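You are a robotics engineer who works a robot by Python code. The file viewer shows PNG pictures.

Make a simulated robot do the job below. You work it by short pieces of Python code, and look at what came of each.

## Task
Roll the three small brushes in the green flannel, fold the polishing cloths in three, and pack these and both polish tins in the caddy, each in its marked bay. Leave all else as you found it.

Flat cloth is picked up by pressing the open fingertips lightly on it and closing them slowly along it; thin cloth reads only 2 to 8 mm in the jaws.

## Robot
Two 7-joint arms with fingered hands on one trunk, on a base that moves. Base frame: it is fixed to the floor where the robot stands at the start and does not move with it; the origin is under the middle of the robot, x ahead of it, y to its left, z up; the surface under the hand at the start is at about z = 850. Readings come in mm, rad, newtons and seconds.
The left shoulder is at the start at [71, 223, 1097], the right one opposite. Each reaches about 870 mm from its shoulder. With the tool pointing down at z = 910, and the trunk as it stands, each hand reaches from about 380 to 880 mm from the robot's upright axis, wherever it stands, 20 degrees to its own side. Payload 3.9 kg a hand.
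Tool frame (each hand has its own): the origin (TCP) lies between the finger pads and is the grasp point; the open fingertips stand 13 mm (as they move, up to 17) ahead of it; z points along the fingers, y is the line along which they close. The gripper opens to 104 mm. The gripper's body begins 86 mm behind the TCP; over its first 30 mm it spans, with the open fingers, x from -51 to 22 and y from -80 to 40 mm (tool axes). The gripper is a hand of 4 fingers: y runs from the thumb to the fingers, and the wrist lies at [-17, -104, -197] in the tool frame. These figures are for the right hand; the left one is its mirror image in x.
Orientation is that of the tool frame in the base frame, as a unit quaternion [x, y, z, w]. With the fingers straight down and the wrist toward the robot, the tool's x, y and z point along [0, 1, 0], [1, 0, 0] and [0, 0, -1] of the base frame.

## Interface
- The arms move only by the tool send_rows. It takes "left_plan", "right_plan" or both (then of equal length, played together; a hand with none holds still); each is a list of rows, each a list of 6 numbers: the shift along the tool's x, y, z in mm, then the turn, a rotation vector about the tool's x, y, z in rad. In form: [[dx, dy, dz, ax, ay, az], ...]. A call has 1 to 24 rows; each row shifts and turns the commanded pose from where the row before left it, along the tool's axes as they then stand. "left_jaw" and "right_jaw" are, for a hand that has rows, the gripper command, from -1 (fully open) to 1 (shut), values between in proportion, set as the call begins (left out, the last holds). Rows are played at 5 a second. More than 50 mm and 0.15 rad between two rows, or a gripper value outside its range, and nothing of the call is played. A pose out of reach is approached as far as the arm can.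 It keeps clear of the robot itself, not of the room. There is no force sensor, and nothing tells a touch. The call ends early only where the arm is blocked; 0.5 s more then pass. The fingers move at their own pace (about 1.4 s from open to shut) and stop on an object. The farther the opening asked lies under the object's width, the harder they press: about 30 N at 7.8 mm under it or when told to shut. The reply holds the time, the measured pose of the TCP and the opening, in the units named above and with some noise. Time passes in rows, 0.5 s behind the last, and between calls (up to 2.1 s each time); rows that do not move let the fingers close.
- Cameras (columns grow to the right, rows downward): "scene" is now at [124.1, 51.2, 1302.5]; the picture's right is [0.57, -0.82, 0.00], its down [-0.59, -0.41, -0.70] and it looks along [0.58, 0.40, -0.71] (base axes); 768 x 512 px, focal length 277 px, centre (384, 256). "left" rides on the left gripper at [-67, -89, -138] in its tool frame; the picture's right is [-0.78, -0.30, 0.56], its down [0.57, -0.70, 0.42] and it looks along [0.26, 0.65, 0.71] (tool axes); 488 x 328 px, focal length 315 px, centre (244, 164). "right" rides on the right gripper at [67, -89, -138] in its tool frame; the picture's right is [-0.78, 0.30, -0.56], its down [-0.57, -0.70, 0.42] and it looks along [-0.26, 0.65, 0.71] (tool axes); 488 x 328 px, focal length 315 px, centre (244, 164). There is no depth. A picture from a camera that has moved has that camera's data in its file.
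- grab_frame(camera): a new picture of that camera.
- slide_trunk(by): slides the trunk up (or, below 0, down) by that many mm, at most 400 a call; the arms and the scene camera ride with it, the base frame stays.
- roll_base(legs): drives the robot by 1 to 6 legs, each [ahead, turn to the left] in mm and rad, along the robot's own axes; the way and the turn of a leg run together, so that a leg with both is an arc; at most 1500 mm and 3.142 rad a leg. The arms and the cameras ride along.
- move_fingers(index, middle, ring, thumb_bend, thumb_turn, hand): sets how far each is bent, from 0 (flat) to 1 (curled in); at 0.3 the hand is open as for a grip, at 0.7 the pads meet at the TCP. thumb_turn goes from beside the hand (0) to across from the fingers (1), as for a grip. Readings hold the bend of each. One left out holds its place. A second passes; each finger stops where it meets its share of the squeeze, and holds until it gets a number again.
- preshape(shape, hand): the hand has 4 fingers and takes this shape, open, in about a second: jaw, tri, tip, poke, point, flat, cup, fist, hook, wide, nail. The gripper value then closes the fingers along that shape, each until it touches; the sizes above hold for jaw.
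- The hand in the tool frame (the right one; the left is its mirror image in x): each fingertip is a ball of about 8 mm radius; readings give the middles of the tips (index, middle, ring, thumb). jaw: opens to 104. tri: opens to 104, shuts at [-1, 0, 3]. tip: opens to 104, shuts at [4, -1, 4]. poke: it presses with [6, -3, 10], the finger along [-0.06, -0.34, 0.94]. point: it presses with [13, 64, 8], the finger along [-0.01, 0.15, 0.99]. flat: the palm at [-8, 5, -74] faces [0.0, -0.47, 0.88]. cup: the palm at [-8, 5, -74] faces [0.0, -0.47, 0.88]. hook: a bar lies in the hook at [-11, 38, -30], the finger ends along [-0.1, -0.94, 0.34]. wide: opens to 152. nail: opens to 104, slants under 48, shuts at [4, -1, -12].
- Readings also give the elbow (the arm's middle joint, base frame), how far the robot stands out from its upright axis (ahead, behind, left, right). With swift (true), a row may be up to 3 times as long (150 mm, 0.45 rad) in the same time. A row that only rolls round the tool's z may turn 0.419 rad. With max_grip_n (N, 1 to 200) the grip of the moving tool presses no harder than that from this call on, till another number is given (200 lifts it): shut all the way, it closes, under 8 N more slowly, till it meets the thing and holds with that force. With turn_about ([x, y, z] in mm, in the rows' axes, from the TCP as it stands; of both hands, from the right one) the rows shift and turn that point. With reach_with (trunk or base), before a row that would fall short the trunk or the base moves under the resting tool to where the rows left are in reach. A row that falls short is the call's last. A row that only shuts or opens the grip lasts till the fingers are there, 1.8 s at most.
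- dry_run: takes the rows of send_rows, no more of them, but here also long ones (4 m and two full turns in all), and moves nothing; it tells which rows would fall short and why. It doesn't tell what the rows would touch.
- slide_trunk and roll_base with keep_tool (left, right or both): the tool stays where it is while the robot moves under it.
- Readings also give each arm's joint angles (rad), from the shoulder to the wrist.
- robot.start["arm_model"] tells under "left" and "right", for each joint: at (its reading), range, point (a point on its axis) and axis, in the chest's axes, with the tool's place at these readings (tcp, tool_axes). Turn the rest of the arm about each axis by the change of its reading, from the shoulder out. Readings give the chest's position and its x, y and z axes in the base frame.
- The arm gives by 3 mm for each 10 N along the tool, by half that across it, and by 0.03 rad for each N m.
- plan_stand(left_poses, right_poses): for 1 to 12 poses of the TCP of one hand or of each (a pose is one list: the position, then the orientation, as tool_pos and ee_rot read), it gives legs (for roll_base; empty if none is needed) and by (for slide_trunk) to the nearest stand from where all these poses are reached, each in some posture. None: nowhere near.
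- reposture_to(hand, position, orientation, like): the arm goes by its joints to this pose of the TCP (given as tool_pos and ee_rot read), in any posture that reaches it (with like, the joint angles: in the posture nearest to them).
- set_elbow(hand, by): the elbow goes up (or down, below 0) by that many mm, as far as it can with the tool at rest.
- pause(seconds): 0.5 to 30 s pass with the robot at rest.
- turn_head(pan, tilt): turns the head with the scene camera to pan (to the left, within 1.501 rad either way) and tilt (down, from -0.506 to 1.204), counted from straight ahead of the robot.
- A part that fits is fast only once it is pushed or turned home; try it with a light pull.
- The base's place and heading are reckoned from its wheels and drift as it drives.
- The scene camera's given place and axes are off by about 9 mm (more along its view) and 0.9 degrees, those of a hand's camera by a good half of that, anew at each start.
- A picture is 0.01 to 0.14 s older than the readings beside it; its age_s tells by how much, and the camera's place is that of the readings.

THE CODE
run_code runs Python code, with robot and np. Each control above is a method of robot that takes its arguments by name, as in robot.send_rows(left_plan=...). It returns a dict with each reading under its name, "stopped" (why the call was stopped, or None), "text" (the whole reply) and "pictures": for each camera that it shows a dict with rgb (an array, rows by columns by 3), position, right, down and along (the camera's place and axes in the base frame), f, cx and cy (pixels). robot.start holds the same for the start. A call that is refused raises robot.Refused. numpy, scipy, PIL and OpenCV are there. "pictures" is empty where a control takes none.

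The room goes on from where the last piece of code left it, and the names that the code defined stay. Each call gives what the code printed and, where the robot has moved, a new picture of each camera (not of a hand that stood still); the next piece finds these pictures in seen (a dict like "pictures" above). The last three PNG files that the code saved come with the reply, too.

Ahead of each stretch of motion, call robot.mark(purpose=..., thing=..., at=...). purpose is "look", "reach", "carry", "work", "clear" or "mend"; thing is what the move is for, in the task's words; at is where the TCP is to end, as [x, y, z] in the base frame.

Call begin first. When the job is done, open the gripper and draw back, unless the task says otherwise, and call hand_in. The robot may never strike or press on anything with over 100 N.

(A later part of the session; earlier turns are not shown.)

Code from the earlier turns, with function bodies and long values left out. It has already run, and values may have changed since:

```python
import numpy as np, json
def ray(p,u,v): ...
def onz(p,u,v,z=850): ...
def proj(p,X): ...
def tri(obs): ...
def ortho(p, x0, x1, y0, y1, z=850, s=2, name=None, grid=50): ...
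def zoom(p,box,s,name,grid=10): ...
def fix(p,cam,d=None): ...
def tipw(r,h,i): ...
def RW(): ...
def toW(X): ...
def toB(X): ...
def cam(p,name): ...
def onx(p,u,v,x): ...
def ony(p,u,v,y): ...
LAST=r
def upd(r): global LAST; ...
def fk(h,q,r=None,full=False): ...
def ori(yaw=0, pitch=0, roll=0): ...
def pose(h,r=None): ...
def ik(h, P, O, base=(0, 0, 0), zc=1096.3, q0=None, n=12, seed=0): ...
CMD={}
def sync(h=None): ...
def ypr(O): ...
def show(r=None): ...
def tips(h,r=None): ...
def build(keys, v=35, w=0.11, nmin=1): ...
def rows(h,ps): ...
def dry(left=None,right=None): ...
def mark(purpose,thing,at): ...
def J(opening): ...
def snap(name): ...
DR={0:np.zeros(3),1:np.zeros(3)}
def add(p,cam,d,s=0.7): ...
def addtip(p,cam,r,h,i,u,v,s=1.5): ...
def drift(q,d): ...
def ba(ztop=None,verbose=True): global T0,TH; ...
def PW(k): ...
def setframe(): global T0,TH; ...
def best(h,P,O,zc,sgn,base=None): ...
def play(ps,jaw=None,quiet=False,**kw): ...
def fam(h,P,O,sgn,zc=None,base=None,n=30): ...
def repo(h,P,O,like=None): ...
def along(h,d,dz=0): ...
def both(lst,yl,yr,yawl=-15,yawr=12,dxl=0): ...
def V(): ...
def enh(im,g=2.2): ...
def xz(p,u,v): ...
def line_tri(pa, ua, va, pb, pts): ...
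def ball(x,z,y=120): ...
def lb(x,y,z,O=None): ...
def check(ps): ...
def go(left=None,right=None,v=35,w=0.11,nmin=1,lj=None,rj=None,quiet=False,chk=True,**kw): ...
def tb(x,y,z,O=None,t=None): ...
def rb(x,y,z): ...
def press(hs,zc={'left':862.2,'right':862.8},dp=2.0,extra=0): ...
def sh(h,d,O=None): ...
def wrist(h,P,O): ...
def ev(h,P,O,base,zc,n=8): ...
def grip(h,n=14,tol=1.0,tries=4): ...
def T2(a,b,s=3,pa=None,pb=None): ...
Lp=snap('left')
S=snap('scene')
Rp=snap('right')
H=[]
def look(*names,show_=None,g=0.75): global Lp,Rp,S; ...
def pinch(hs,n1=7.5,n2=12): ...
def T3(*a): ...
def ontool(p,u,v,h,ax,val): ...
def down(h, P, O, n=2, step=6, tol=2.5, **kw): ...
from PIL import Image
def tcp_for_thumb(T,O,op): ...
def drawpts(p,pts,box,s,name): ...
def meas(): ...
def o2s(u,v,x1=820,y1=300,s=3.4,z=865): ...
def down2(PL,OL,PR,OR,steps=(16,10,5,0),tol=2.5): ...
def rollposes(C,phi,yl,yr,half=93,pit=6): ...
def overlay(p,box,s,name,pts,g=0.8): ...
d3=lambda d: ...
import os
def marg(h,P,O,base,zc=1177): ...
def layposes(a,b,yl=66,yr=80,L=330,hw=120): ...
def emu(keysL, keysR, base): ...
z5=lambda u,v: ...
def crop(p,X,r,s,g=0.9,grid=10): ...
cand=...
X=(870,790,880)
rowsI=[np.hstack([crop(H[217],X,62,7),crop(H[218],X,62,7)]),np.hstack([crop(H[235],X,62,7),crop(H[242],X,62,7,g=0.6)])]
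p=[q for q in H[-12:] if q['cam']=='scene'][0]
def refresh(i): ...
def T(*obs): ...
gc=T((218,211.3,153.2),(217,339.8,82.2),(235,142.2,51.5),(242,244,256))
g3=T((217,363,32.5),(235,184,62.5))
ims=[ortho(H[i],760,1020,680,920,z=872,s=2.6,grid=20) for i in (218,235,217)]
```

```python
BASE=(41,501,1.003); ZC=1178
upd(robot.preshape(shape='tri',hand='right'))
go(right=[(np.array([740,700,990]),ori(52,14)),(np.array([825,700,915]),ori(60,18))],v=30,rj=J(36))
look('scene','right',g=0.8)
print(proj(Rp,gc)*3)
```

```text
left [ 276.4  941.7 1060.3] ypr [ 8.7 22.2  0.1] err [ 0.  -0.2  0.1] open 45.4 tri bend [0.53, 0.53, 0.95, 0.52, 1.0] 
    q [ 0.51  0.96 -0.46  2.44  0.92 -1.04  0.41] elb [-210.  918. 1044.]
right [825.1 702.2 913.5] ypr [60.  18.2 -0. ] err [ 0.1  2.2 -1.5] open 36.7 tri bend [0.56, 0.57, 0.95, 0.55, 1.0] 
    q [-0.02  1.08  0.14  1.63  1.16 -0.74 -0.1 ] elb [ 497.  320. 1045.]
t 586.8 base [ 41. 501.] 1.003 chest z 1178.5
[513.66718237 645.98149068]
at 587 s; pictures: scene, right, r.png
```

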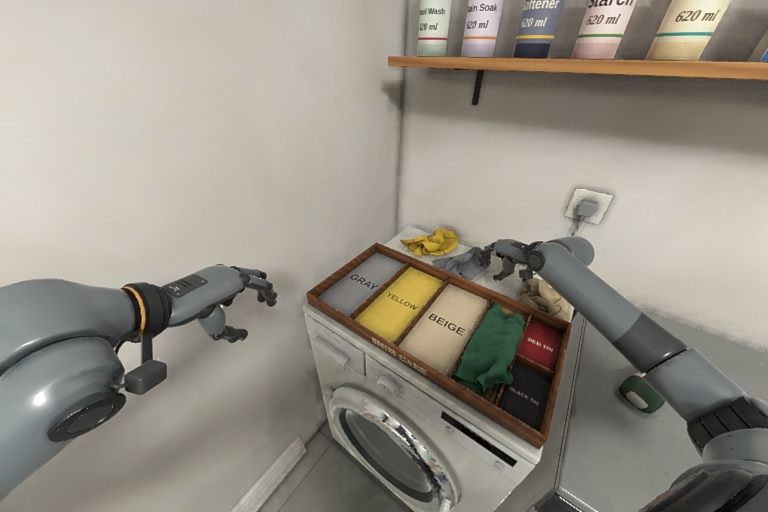

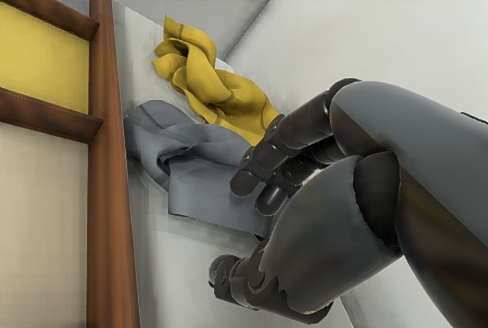

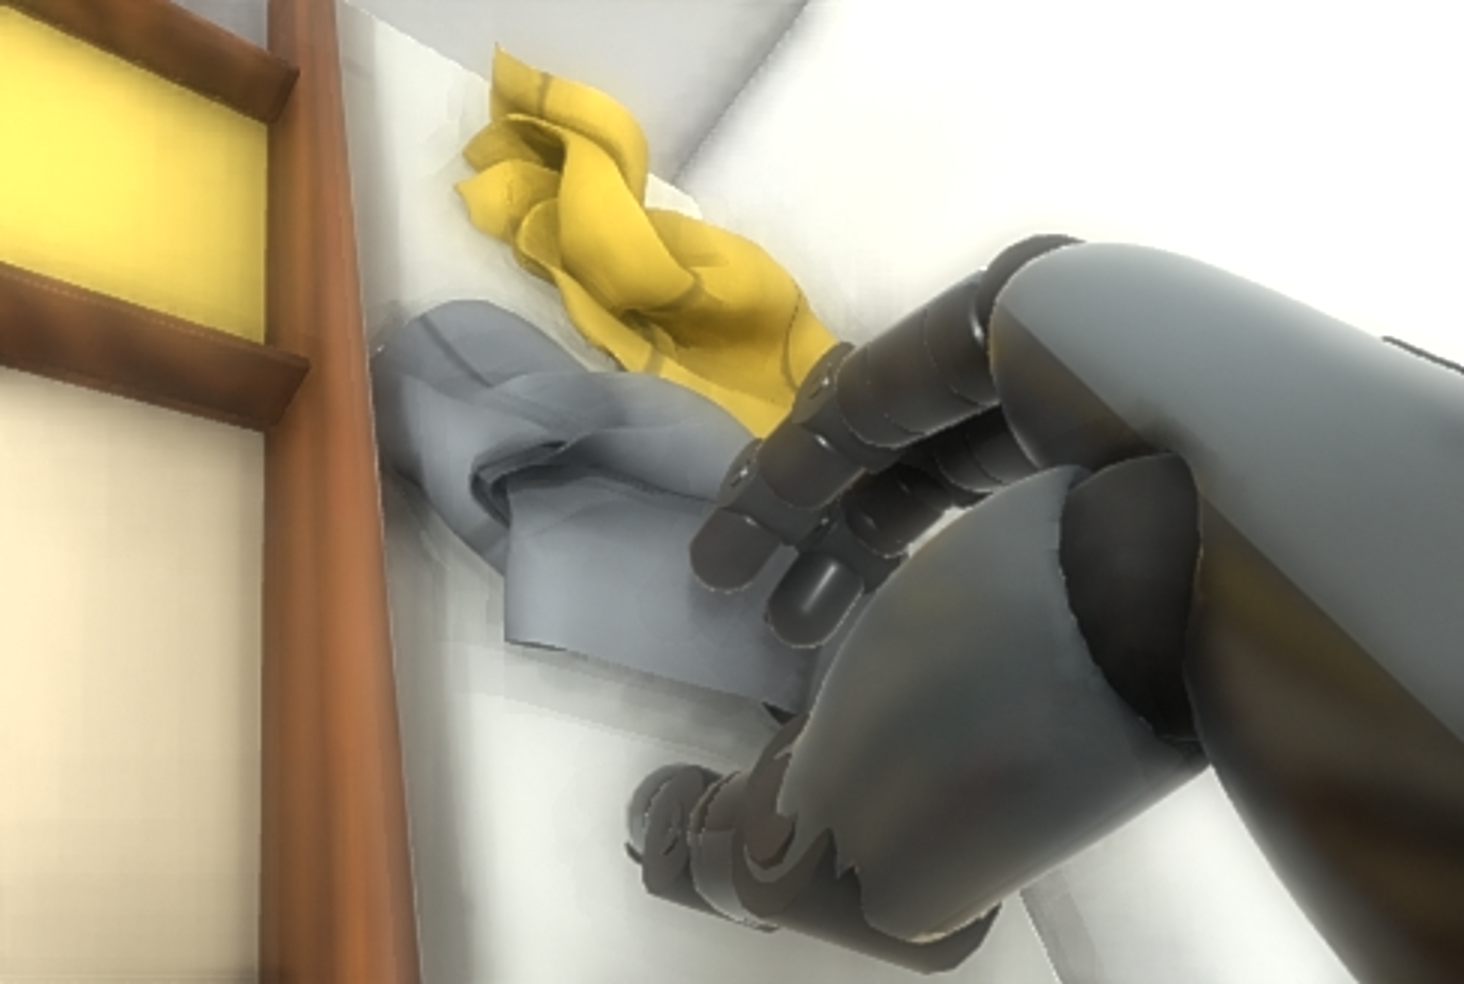

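```python
n=len(H)-1
gc=T((n,505/3,640/3),(218,211.3,153.2),(217,339.8,82.2),(235,142.2,51.5),(242,244,256))
gc2=T((n,505/3,640/3),(218,211.3,153.2),(242,244,256))
for u,v in ((560,648),(600,660),(640,672),(700,687),(765,703)):
    print(line_tri(Rp,u/3,v/3,H[217],[(339.8,82.2),(345,70),(351,57),(360,38)]),line_tri(Rp,u/3,v/3,H[218],[(211.3,153.2),(222,155.5),(240,161),(257,166)]))
for u,v in ((506,600),(508,560),(510,520)):
    print(line_tri(Rp,u/3,v/3,H[217],[(339.8,82.2),(328,82.5),(318,81.5)]),line_tri(Rp,u/3,v/3,H[242],[(244,256),(241,243),(239.5,231)]))
Image.fromarray(np.hstack([crop(Rp,(845,760,865),55,8,g=0.7),crop(S,(845,760,865),22,20,g=0.8)])).save('a.png')
```

```text
[821.1 747.5 854.8] [[2.1, 1.5], [-0.6, -0.1], [0.6, -0.6], [-0.6, -0.7], [-0.7, -0.3]]
[818.9 746.1 857.6] [[1.7, 0.8], [-0.7, -0.6], [-0.1, 0.2]]
(array([814.6, 729.4, 880.4]), np.float64(0.82)) (array([859. , 770.6, 824.7]), np.float64(0.0))
(array([954.9, 837. , 730. ]), np.float64(0.25)) (array([850.2, 749.3, 850.7]), np.float64(0.0))
(array([857.7, 743.2, 856.1]), np.float64(0.0)) (array([852.3, 739.1, 861.7]), np.float64(0.0))
(array([880.9, 742.8, 853. ]), np.float64(0.0)) (array([869.9, 735.5, 863.3]), np.float64(0.0))
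(array([929.9, 753.6, 832.6]), np.float64(0.0)) (array([888.5, 730.4, 866.8]), np.float64(0.0))
(array([820.6, 759. , 856.7]), np.float64(0.01)) (array([816. , 753.8, 863.2]), np.float64(0.0))
(array([822.3, 770.5, 858.3]), np.float64(0.02)) (array([817.1, 764.2, 865.4]), np.float64(0.02))
(array([822.2, 780.2, 862.6]), np.float64(0.03)) (array([816.7, 773.1, 869.9]), np.float64(0.0))
at 587 s; pictures: a.png
```

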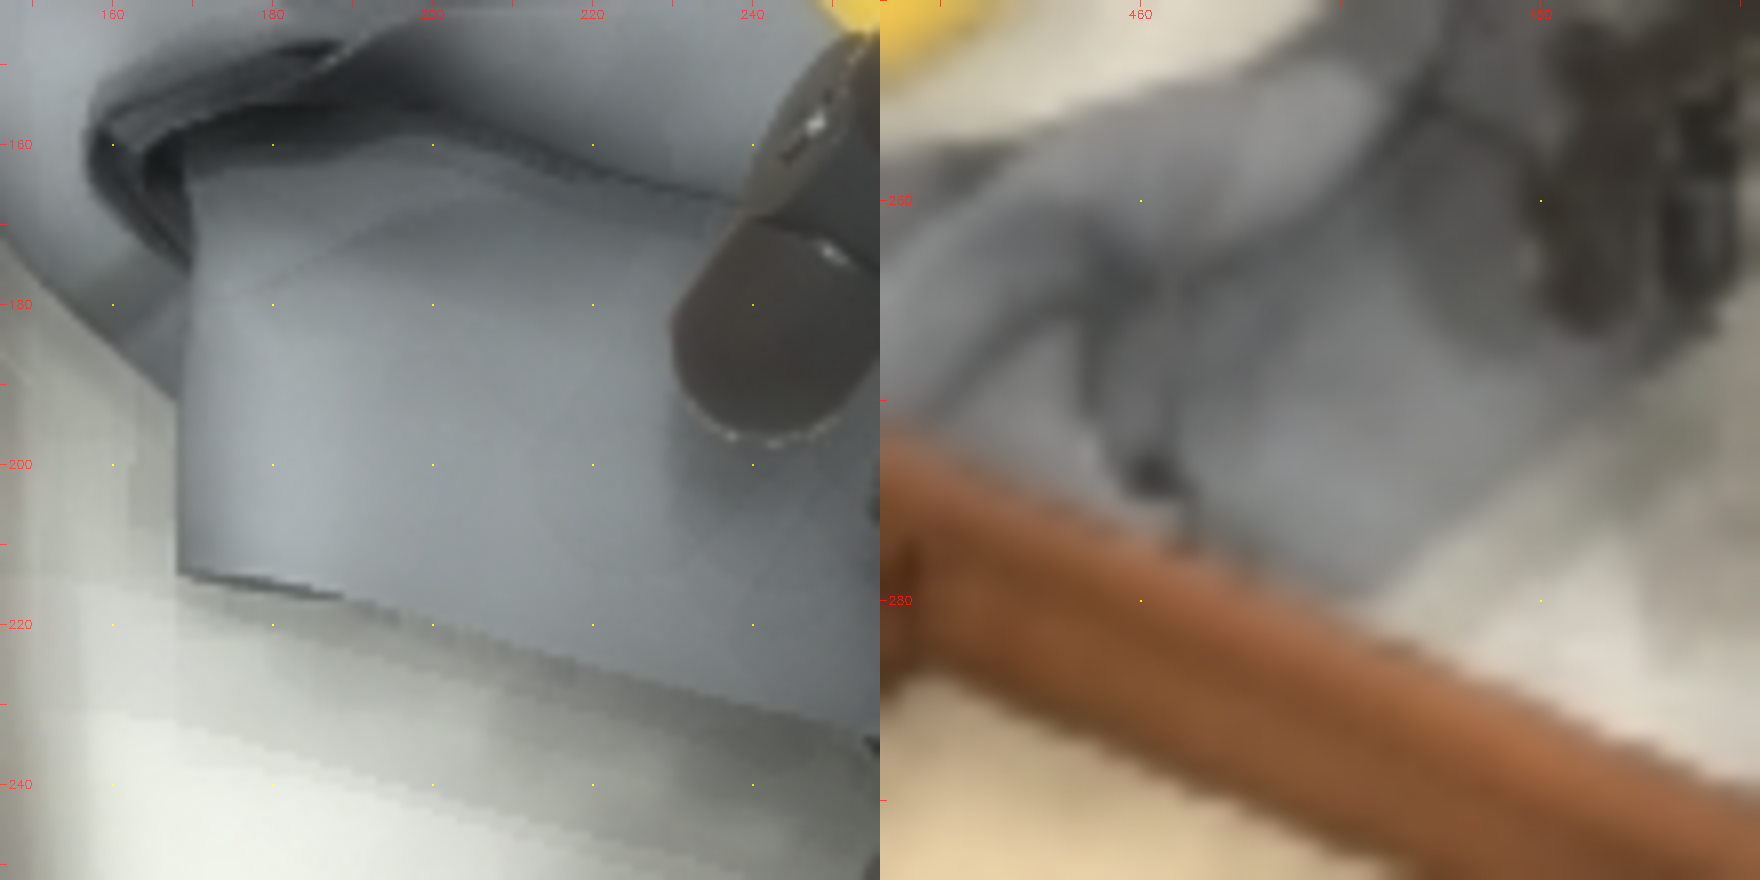

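```python
OG=ori(62,10)
PG=tcp_for_thumb((827,732,858.6),OG,28); print(PG)
e0=np.array([0,1.5,-1.5])
go(right=[(PG-e0+[0,-6,28],OG),(PG-e0+[0,0,8],OG)],v=10,rj=J(27))
print(tips('right').round(1))
look('right',g=0.7)
Image.fromarray(crop(Rp,(838,752,865),70,7,g=0.6)).save('r.png')
```

```text
[836.92689452 750.66977325 865.37468317]
left [ 276.4  941.8 1060.2] ypr [ 8.7 22.2  0.1] err [ 0.1 -0.1  0. ] open 45.4 tri bend [0.53, 0.53, 0.95, 0.52, 1.0] 
    q [ 0.51  0.96 -0.46  2.44  0.92 -1.04  0.41] elb [-210.  918. 1044.]
right [837.3 751.1 874.5] ypr [62.  10.2  0.1] err [ 0.4  1.9 -0.4] open 27.8 tri bend [0.6, 0.6, 0.95, 0.59, 1.0] 
    q [ 0.29  1.03 -0.11  1.37  1.15 -0.83 -0.15] elb [ 525.  391. 1044.]
t 588.8 base [ 41. 501.] 1.003 chest z 1178.5
[[839.  774.5 873.9]
 [857.  764.6 874.6]
 [856.1 722.  926. ]
 [827.3 733.  867.9]]
at 589 s; pictures: scene, right, r.png
```

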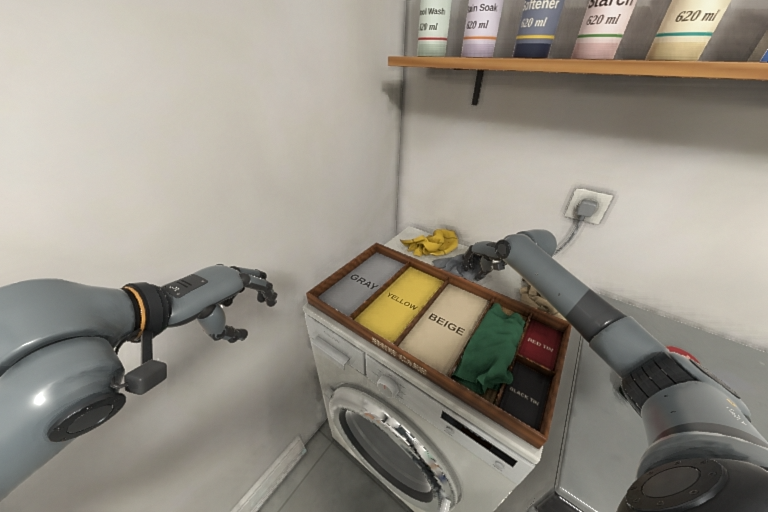

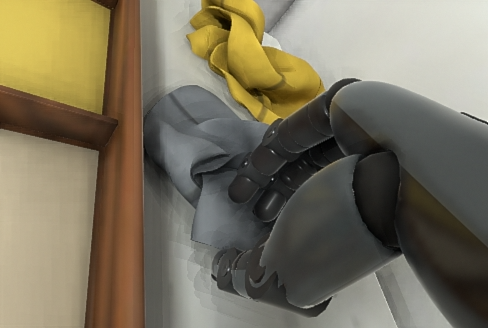

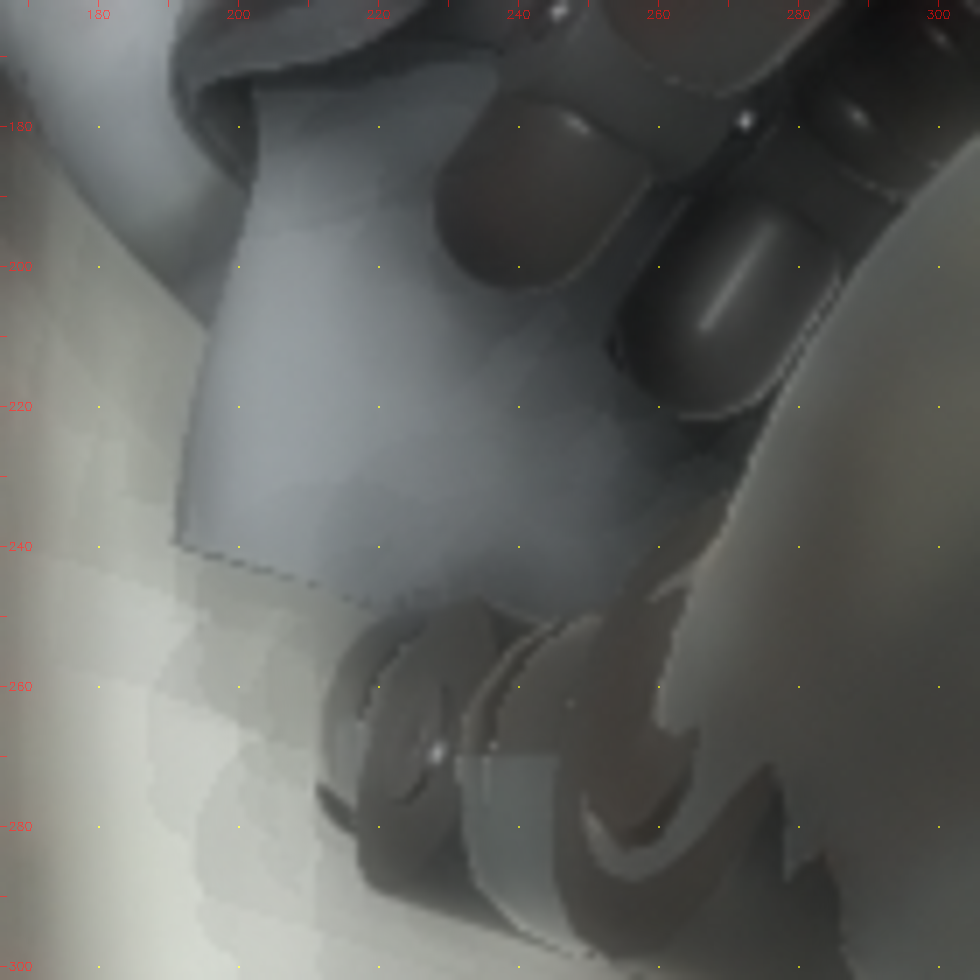

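```python
print(proj(Rp,np.array([819,747,856.])),onz(Rp,191,239.5,858).round(1),onz(Rp,191,239.5,864).round(1))
down('right',CMD['right'][0]+[0,0,-8.5],OG,n=1,step=4,tol=3.0)
print(tips('right').round(1))
look('right',g=0.7)
Image.fromarray(crop(Rp,(838,752,865),70,7,g=0.6)).save('r.png')
```

```text
[200.53662881 244.94031009] [812.2 748.8 858. ] [808.4 746.  864. ]
[837.4 749.9 866.8] 0.3
[[839.1 773.3 866.2]
 [857.  763.4 866.9]
 [856.  720.8 918.4]
 [827.3 731.8 860.2]]
at 590 s; pictures: scene, right, r.png
```

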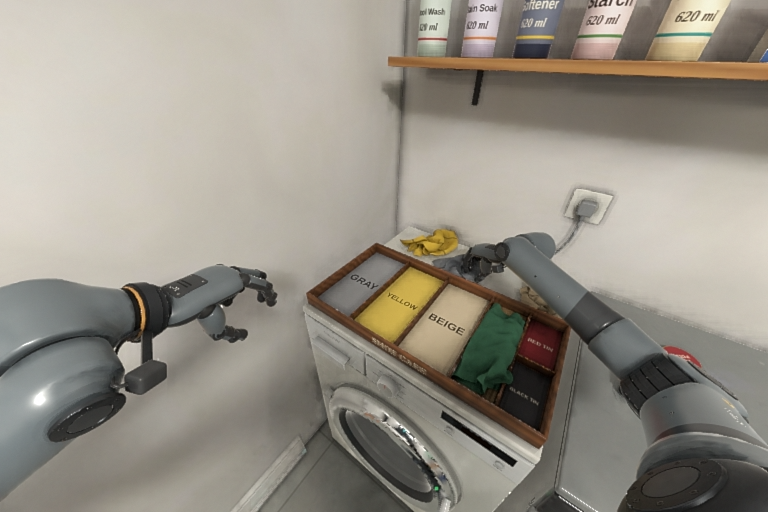

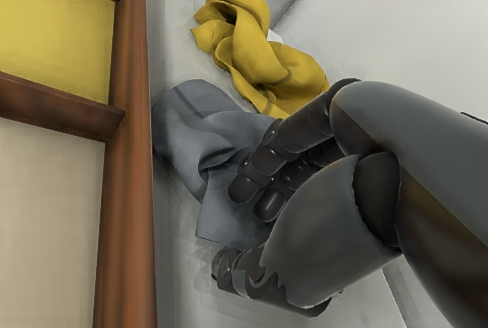

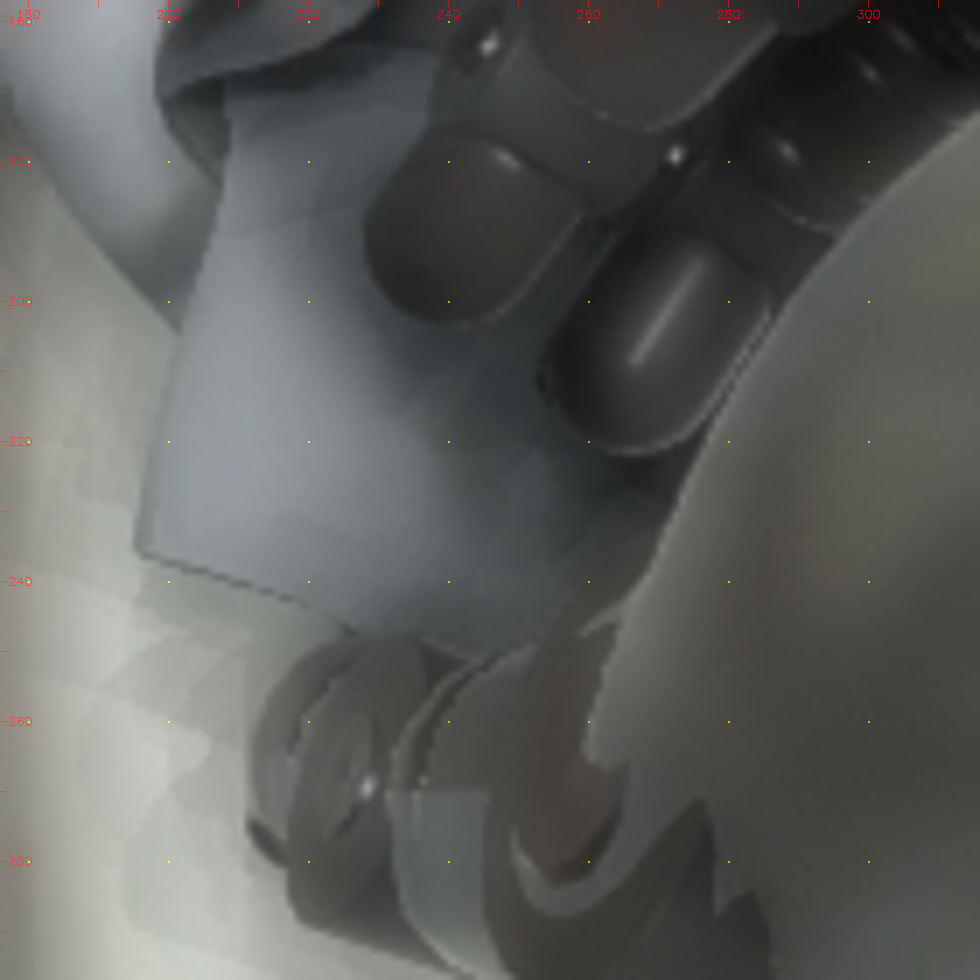

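```python
P=CMD['right'][0].copy()
go(right=[(P+[-1,0,-3],OG)],v=3,quiet=True); print(pose('right')[0]-CMD['right'][0])
go(right=[(P+[-1,0,-4.5],OG)],nmin=6,rj=1,max_grip_n=7.5,quiet=True); print(pose('right')[0]-CMD['right'][0],LAST['right_opening'])
grip('right',14)
look('right',g=0.7); a=crop(Rp,pose('right')[0],70,6,g=0.6)
mark('carry','gray polishing cloth',(600,760,1230))
go(right=[(P+[-5,-5,40],OG)],v=10)
look('right',g=0.7); b=crop(Rp,pose('right')[0],70,6,g=0.6)
Image.fromarray(np.hstack([a,b])).save('r.png')
```

```text
[1.1921077  0.28219545 3.22531683]
[0.01870544 0.85063818 3.92531683] 0.0
open 0.0 [0.7, 0.72, 1.0, 0.7, 1.0] 593.3
left [ 277.   940.7 1060. ] ypr [ 8.7 22.2  0.1] err [ 0.6 -1.2 -0.2] open 45.4 tri bend [0.53, 0.53, 0.95, 0.52, 1.0] 
    q [ 0.51  0.96 -0.46  2.44  0.92 -1.04  0.41] elb [-210.  918. 1044.]
right [832.5 744.8 906.1] ypr [61.9 10.1  0.1] err [ 0.6  0.6 -0.3] open 0.0 tri bend [0.7, 0.72, 1.0, 0.7, 1.0] 
    q [ 0.26  1.08 -0.06  1.45  1.16 -0.89 -0.1 ] elb [ 528.  378. 1055.]
t 594.9 base [ 41. 501.] 1.003 chest z 1177.0
at 595 s; pictures: scene, right, r.png
```

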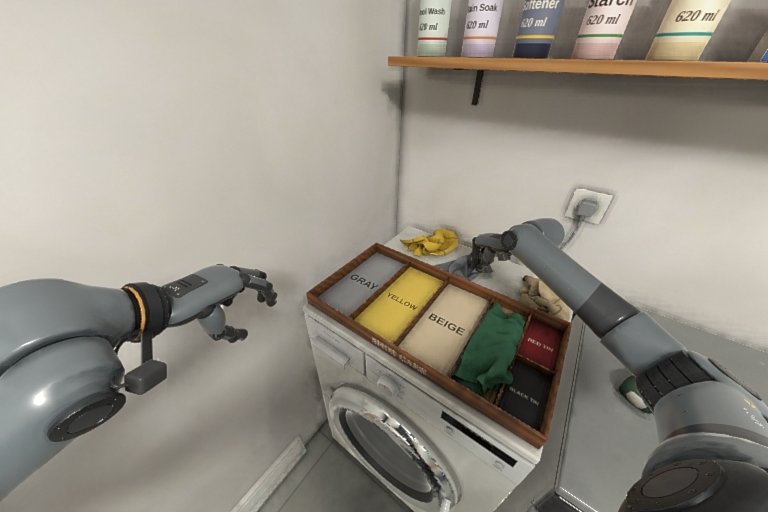

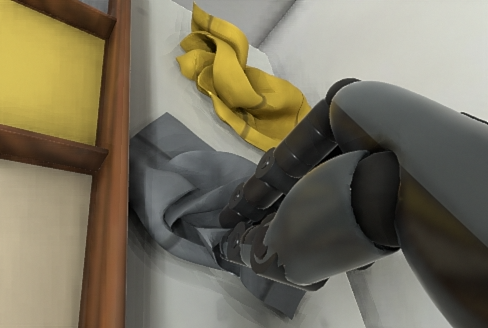

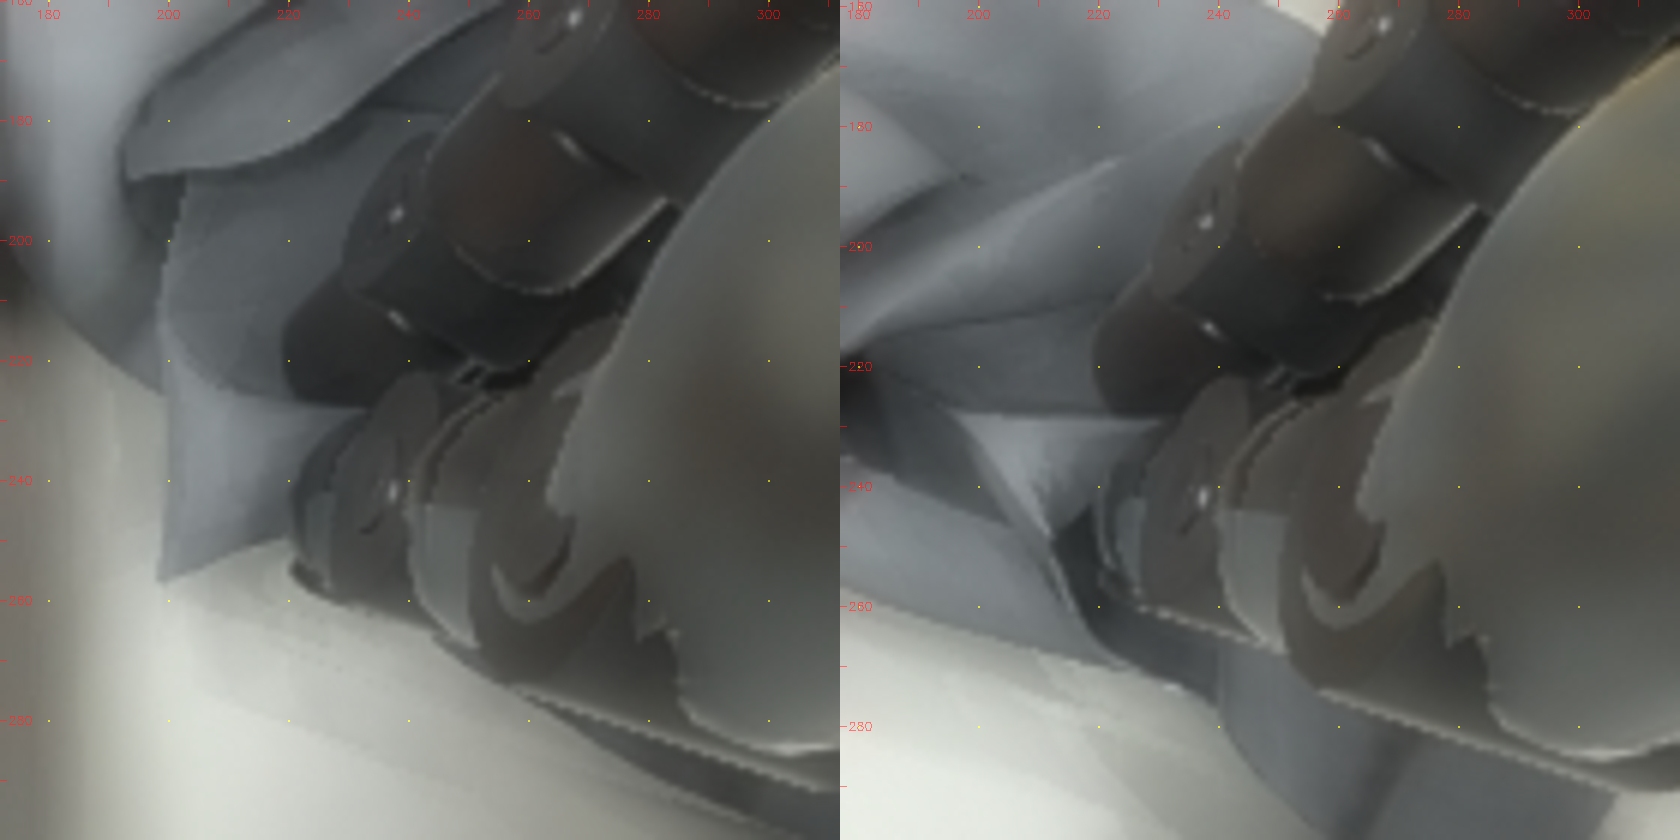

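```python
kr=[(np.array([820,755,1050]),ori(68,20)),(np.array([770,775,1190]),ori(78,35)),(np.array([640,800,1245]),ori(85,42))]
kl=[(np.array([310,910,1055]),ori(25,18,-15)),(np.array([360,860,1045]),ori(52,8,-42)),(np.array([410,820,1035]),ori(75,0,-68))]
go(left=kl,right=kr,v=30,w=0.11)
look('scene','left','right',g=0.8)
Image.fromarray(enh(zoom(S,(340,90,580,330),5,None),0.85)).save('z.png')
```

```text
left [ 410.6  819.  1033.9] ypr [ 74.7   0.2 -68. ] err [ 0.6 -1.  -1.1] open 45.4 tri bend [0.53, 0.53, 0.95, 0.52, 1.0] 
    q [ 0.24  0.21 -0.96  2.21 -0.33 -1.06  1.94] elb [-87. 770. 902.]
right [ 639.   801.2 1243.9] ypr [85.1 42.2  0.1] err [-1.   1.2 -1.1] open 0.0 tri bend [0.71, 0.72, 1.0, 0.7, 1.0] 
    q [ 0.22  1.16  0.46  2.09  1.49 -0.96  0.01] elb [ 533.  351. 1082.]
t 599.7 base [ 41. 501.] 1.003 chest z 1177.0
at 602 s; pictures: scene, right, left, l.png, r.png, z.png
```

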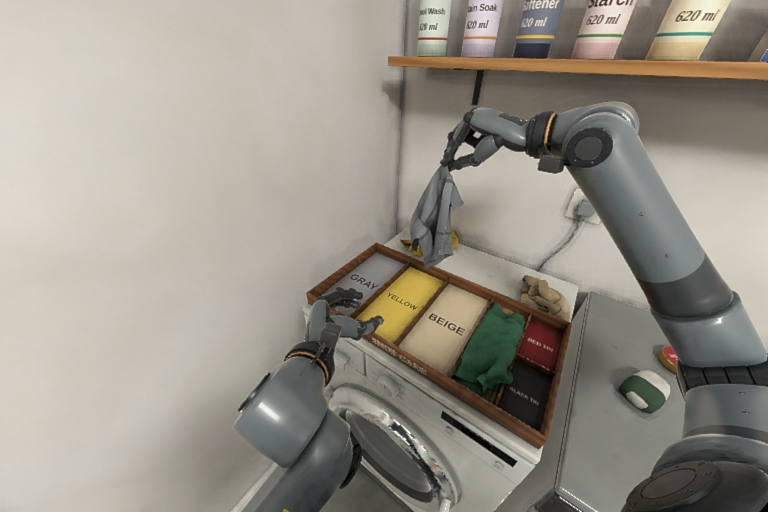

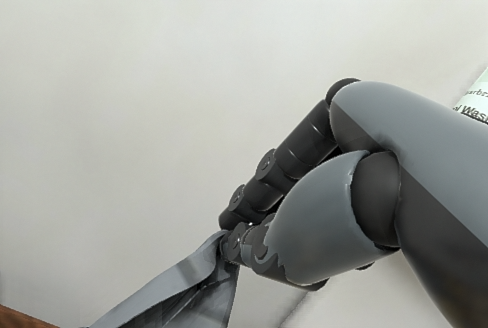

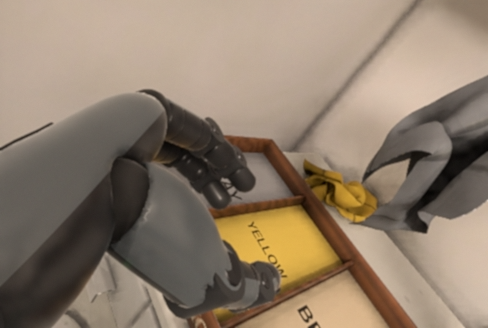

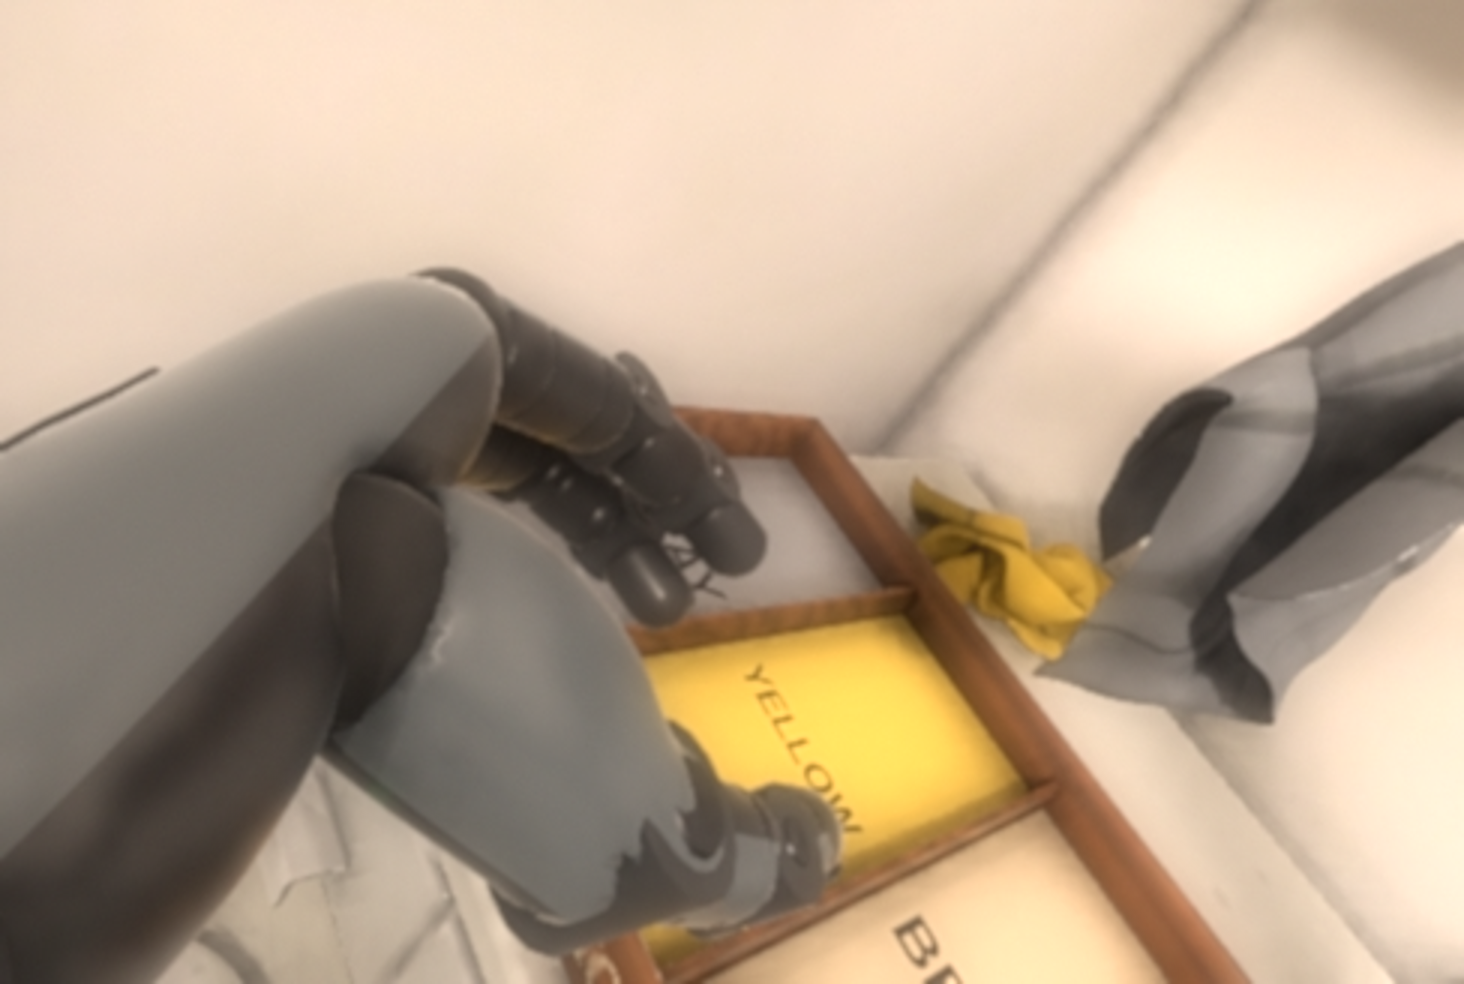

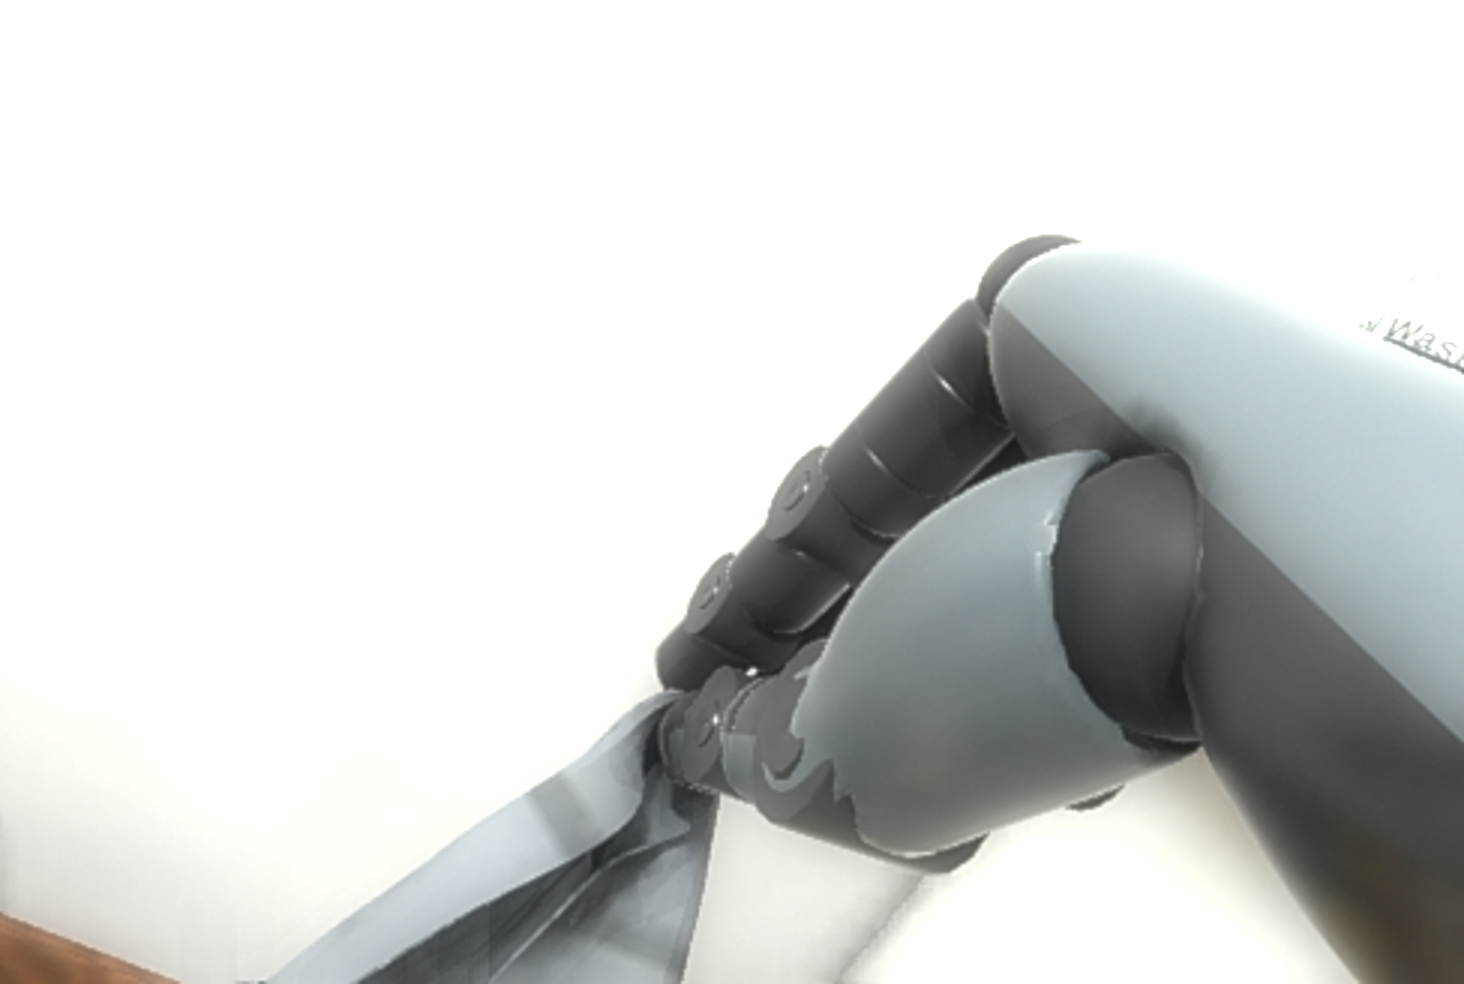

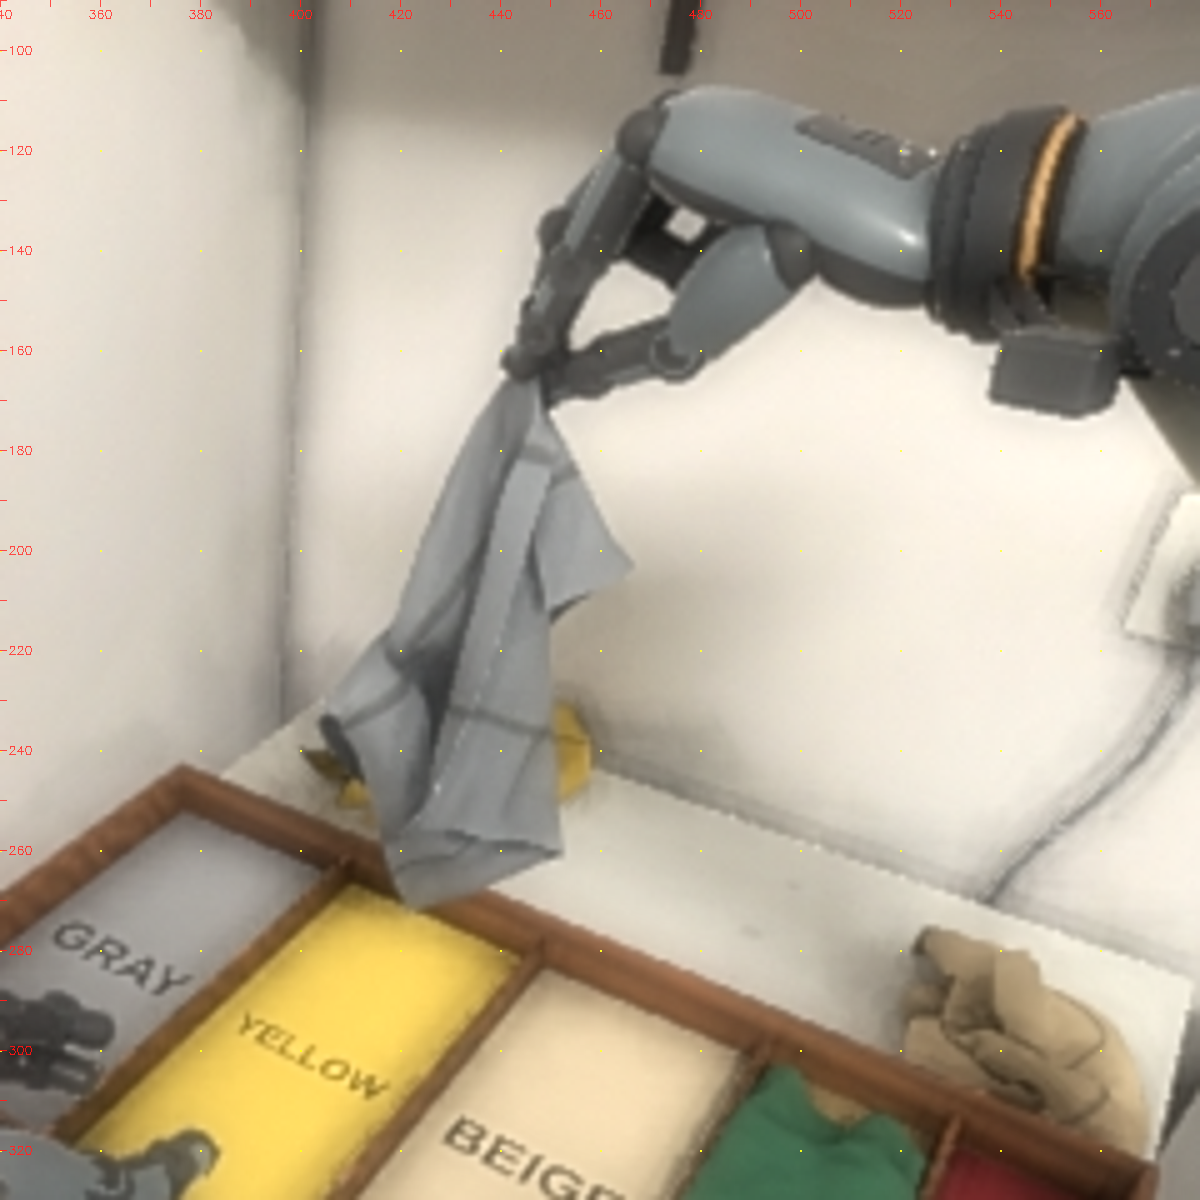

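```python
def snapavg(name,n=4):
    ps=[snap(name) for _ in range(n)]
    q=dict(ps[-1]); q['rgb']=np.mean([p['rgb'].astype(float) for p in ps],0).round().astype(np.uint8); H.append(q); return q
def stretch(im,lo=None,hi=None,g=1.0):
    im=im.astype(float); lo=np.percentile(im,1) if lo is None else lo; hi=np.percentile(im,99) if hi is None else hi
    return (np.clip((im-lo)/(hi-lo),0,1)**g*255).astype(np.uint8)
S=snapavg('scene'); Lp=snapavg('left'); Rp=snapavg('right')
Image.fromarray(stretch(zoom(S,(390,150,480,280),10,None,grid=5),20,190)).save('a.png')
Image.fromarray(stretch(zoom(Lp,(330,60,488,260),7,None),10,170,0.8)).save('b.png')
Image.fromarray(stretch(zoom(Rp,(70,200,280,328),7,None),10,190,0.9)).save('c.png')
```

```text
at 605 s; pictures: a.png, b.png, c.png
```

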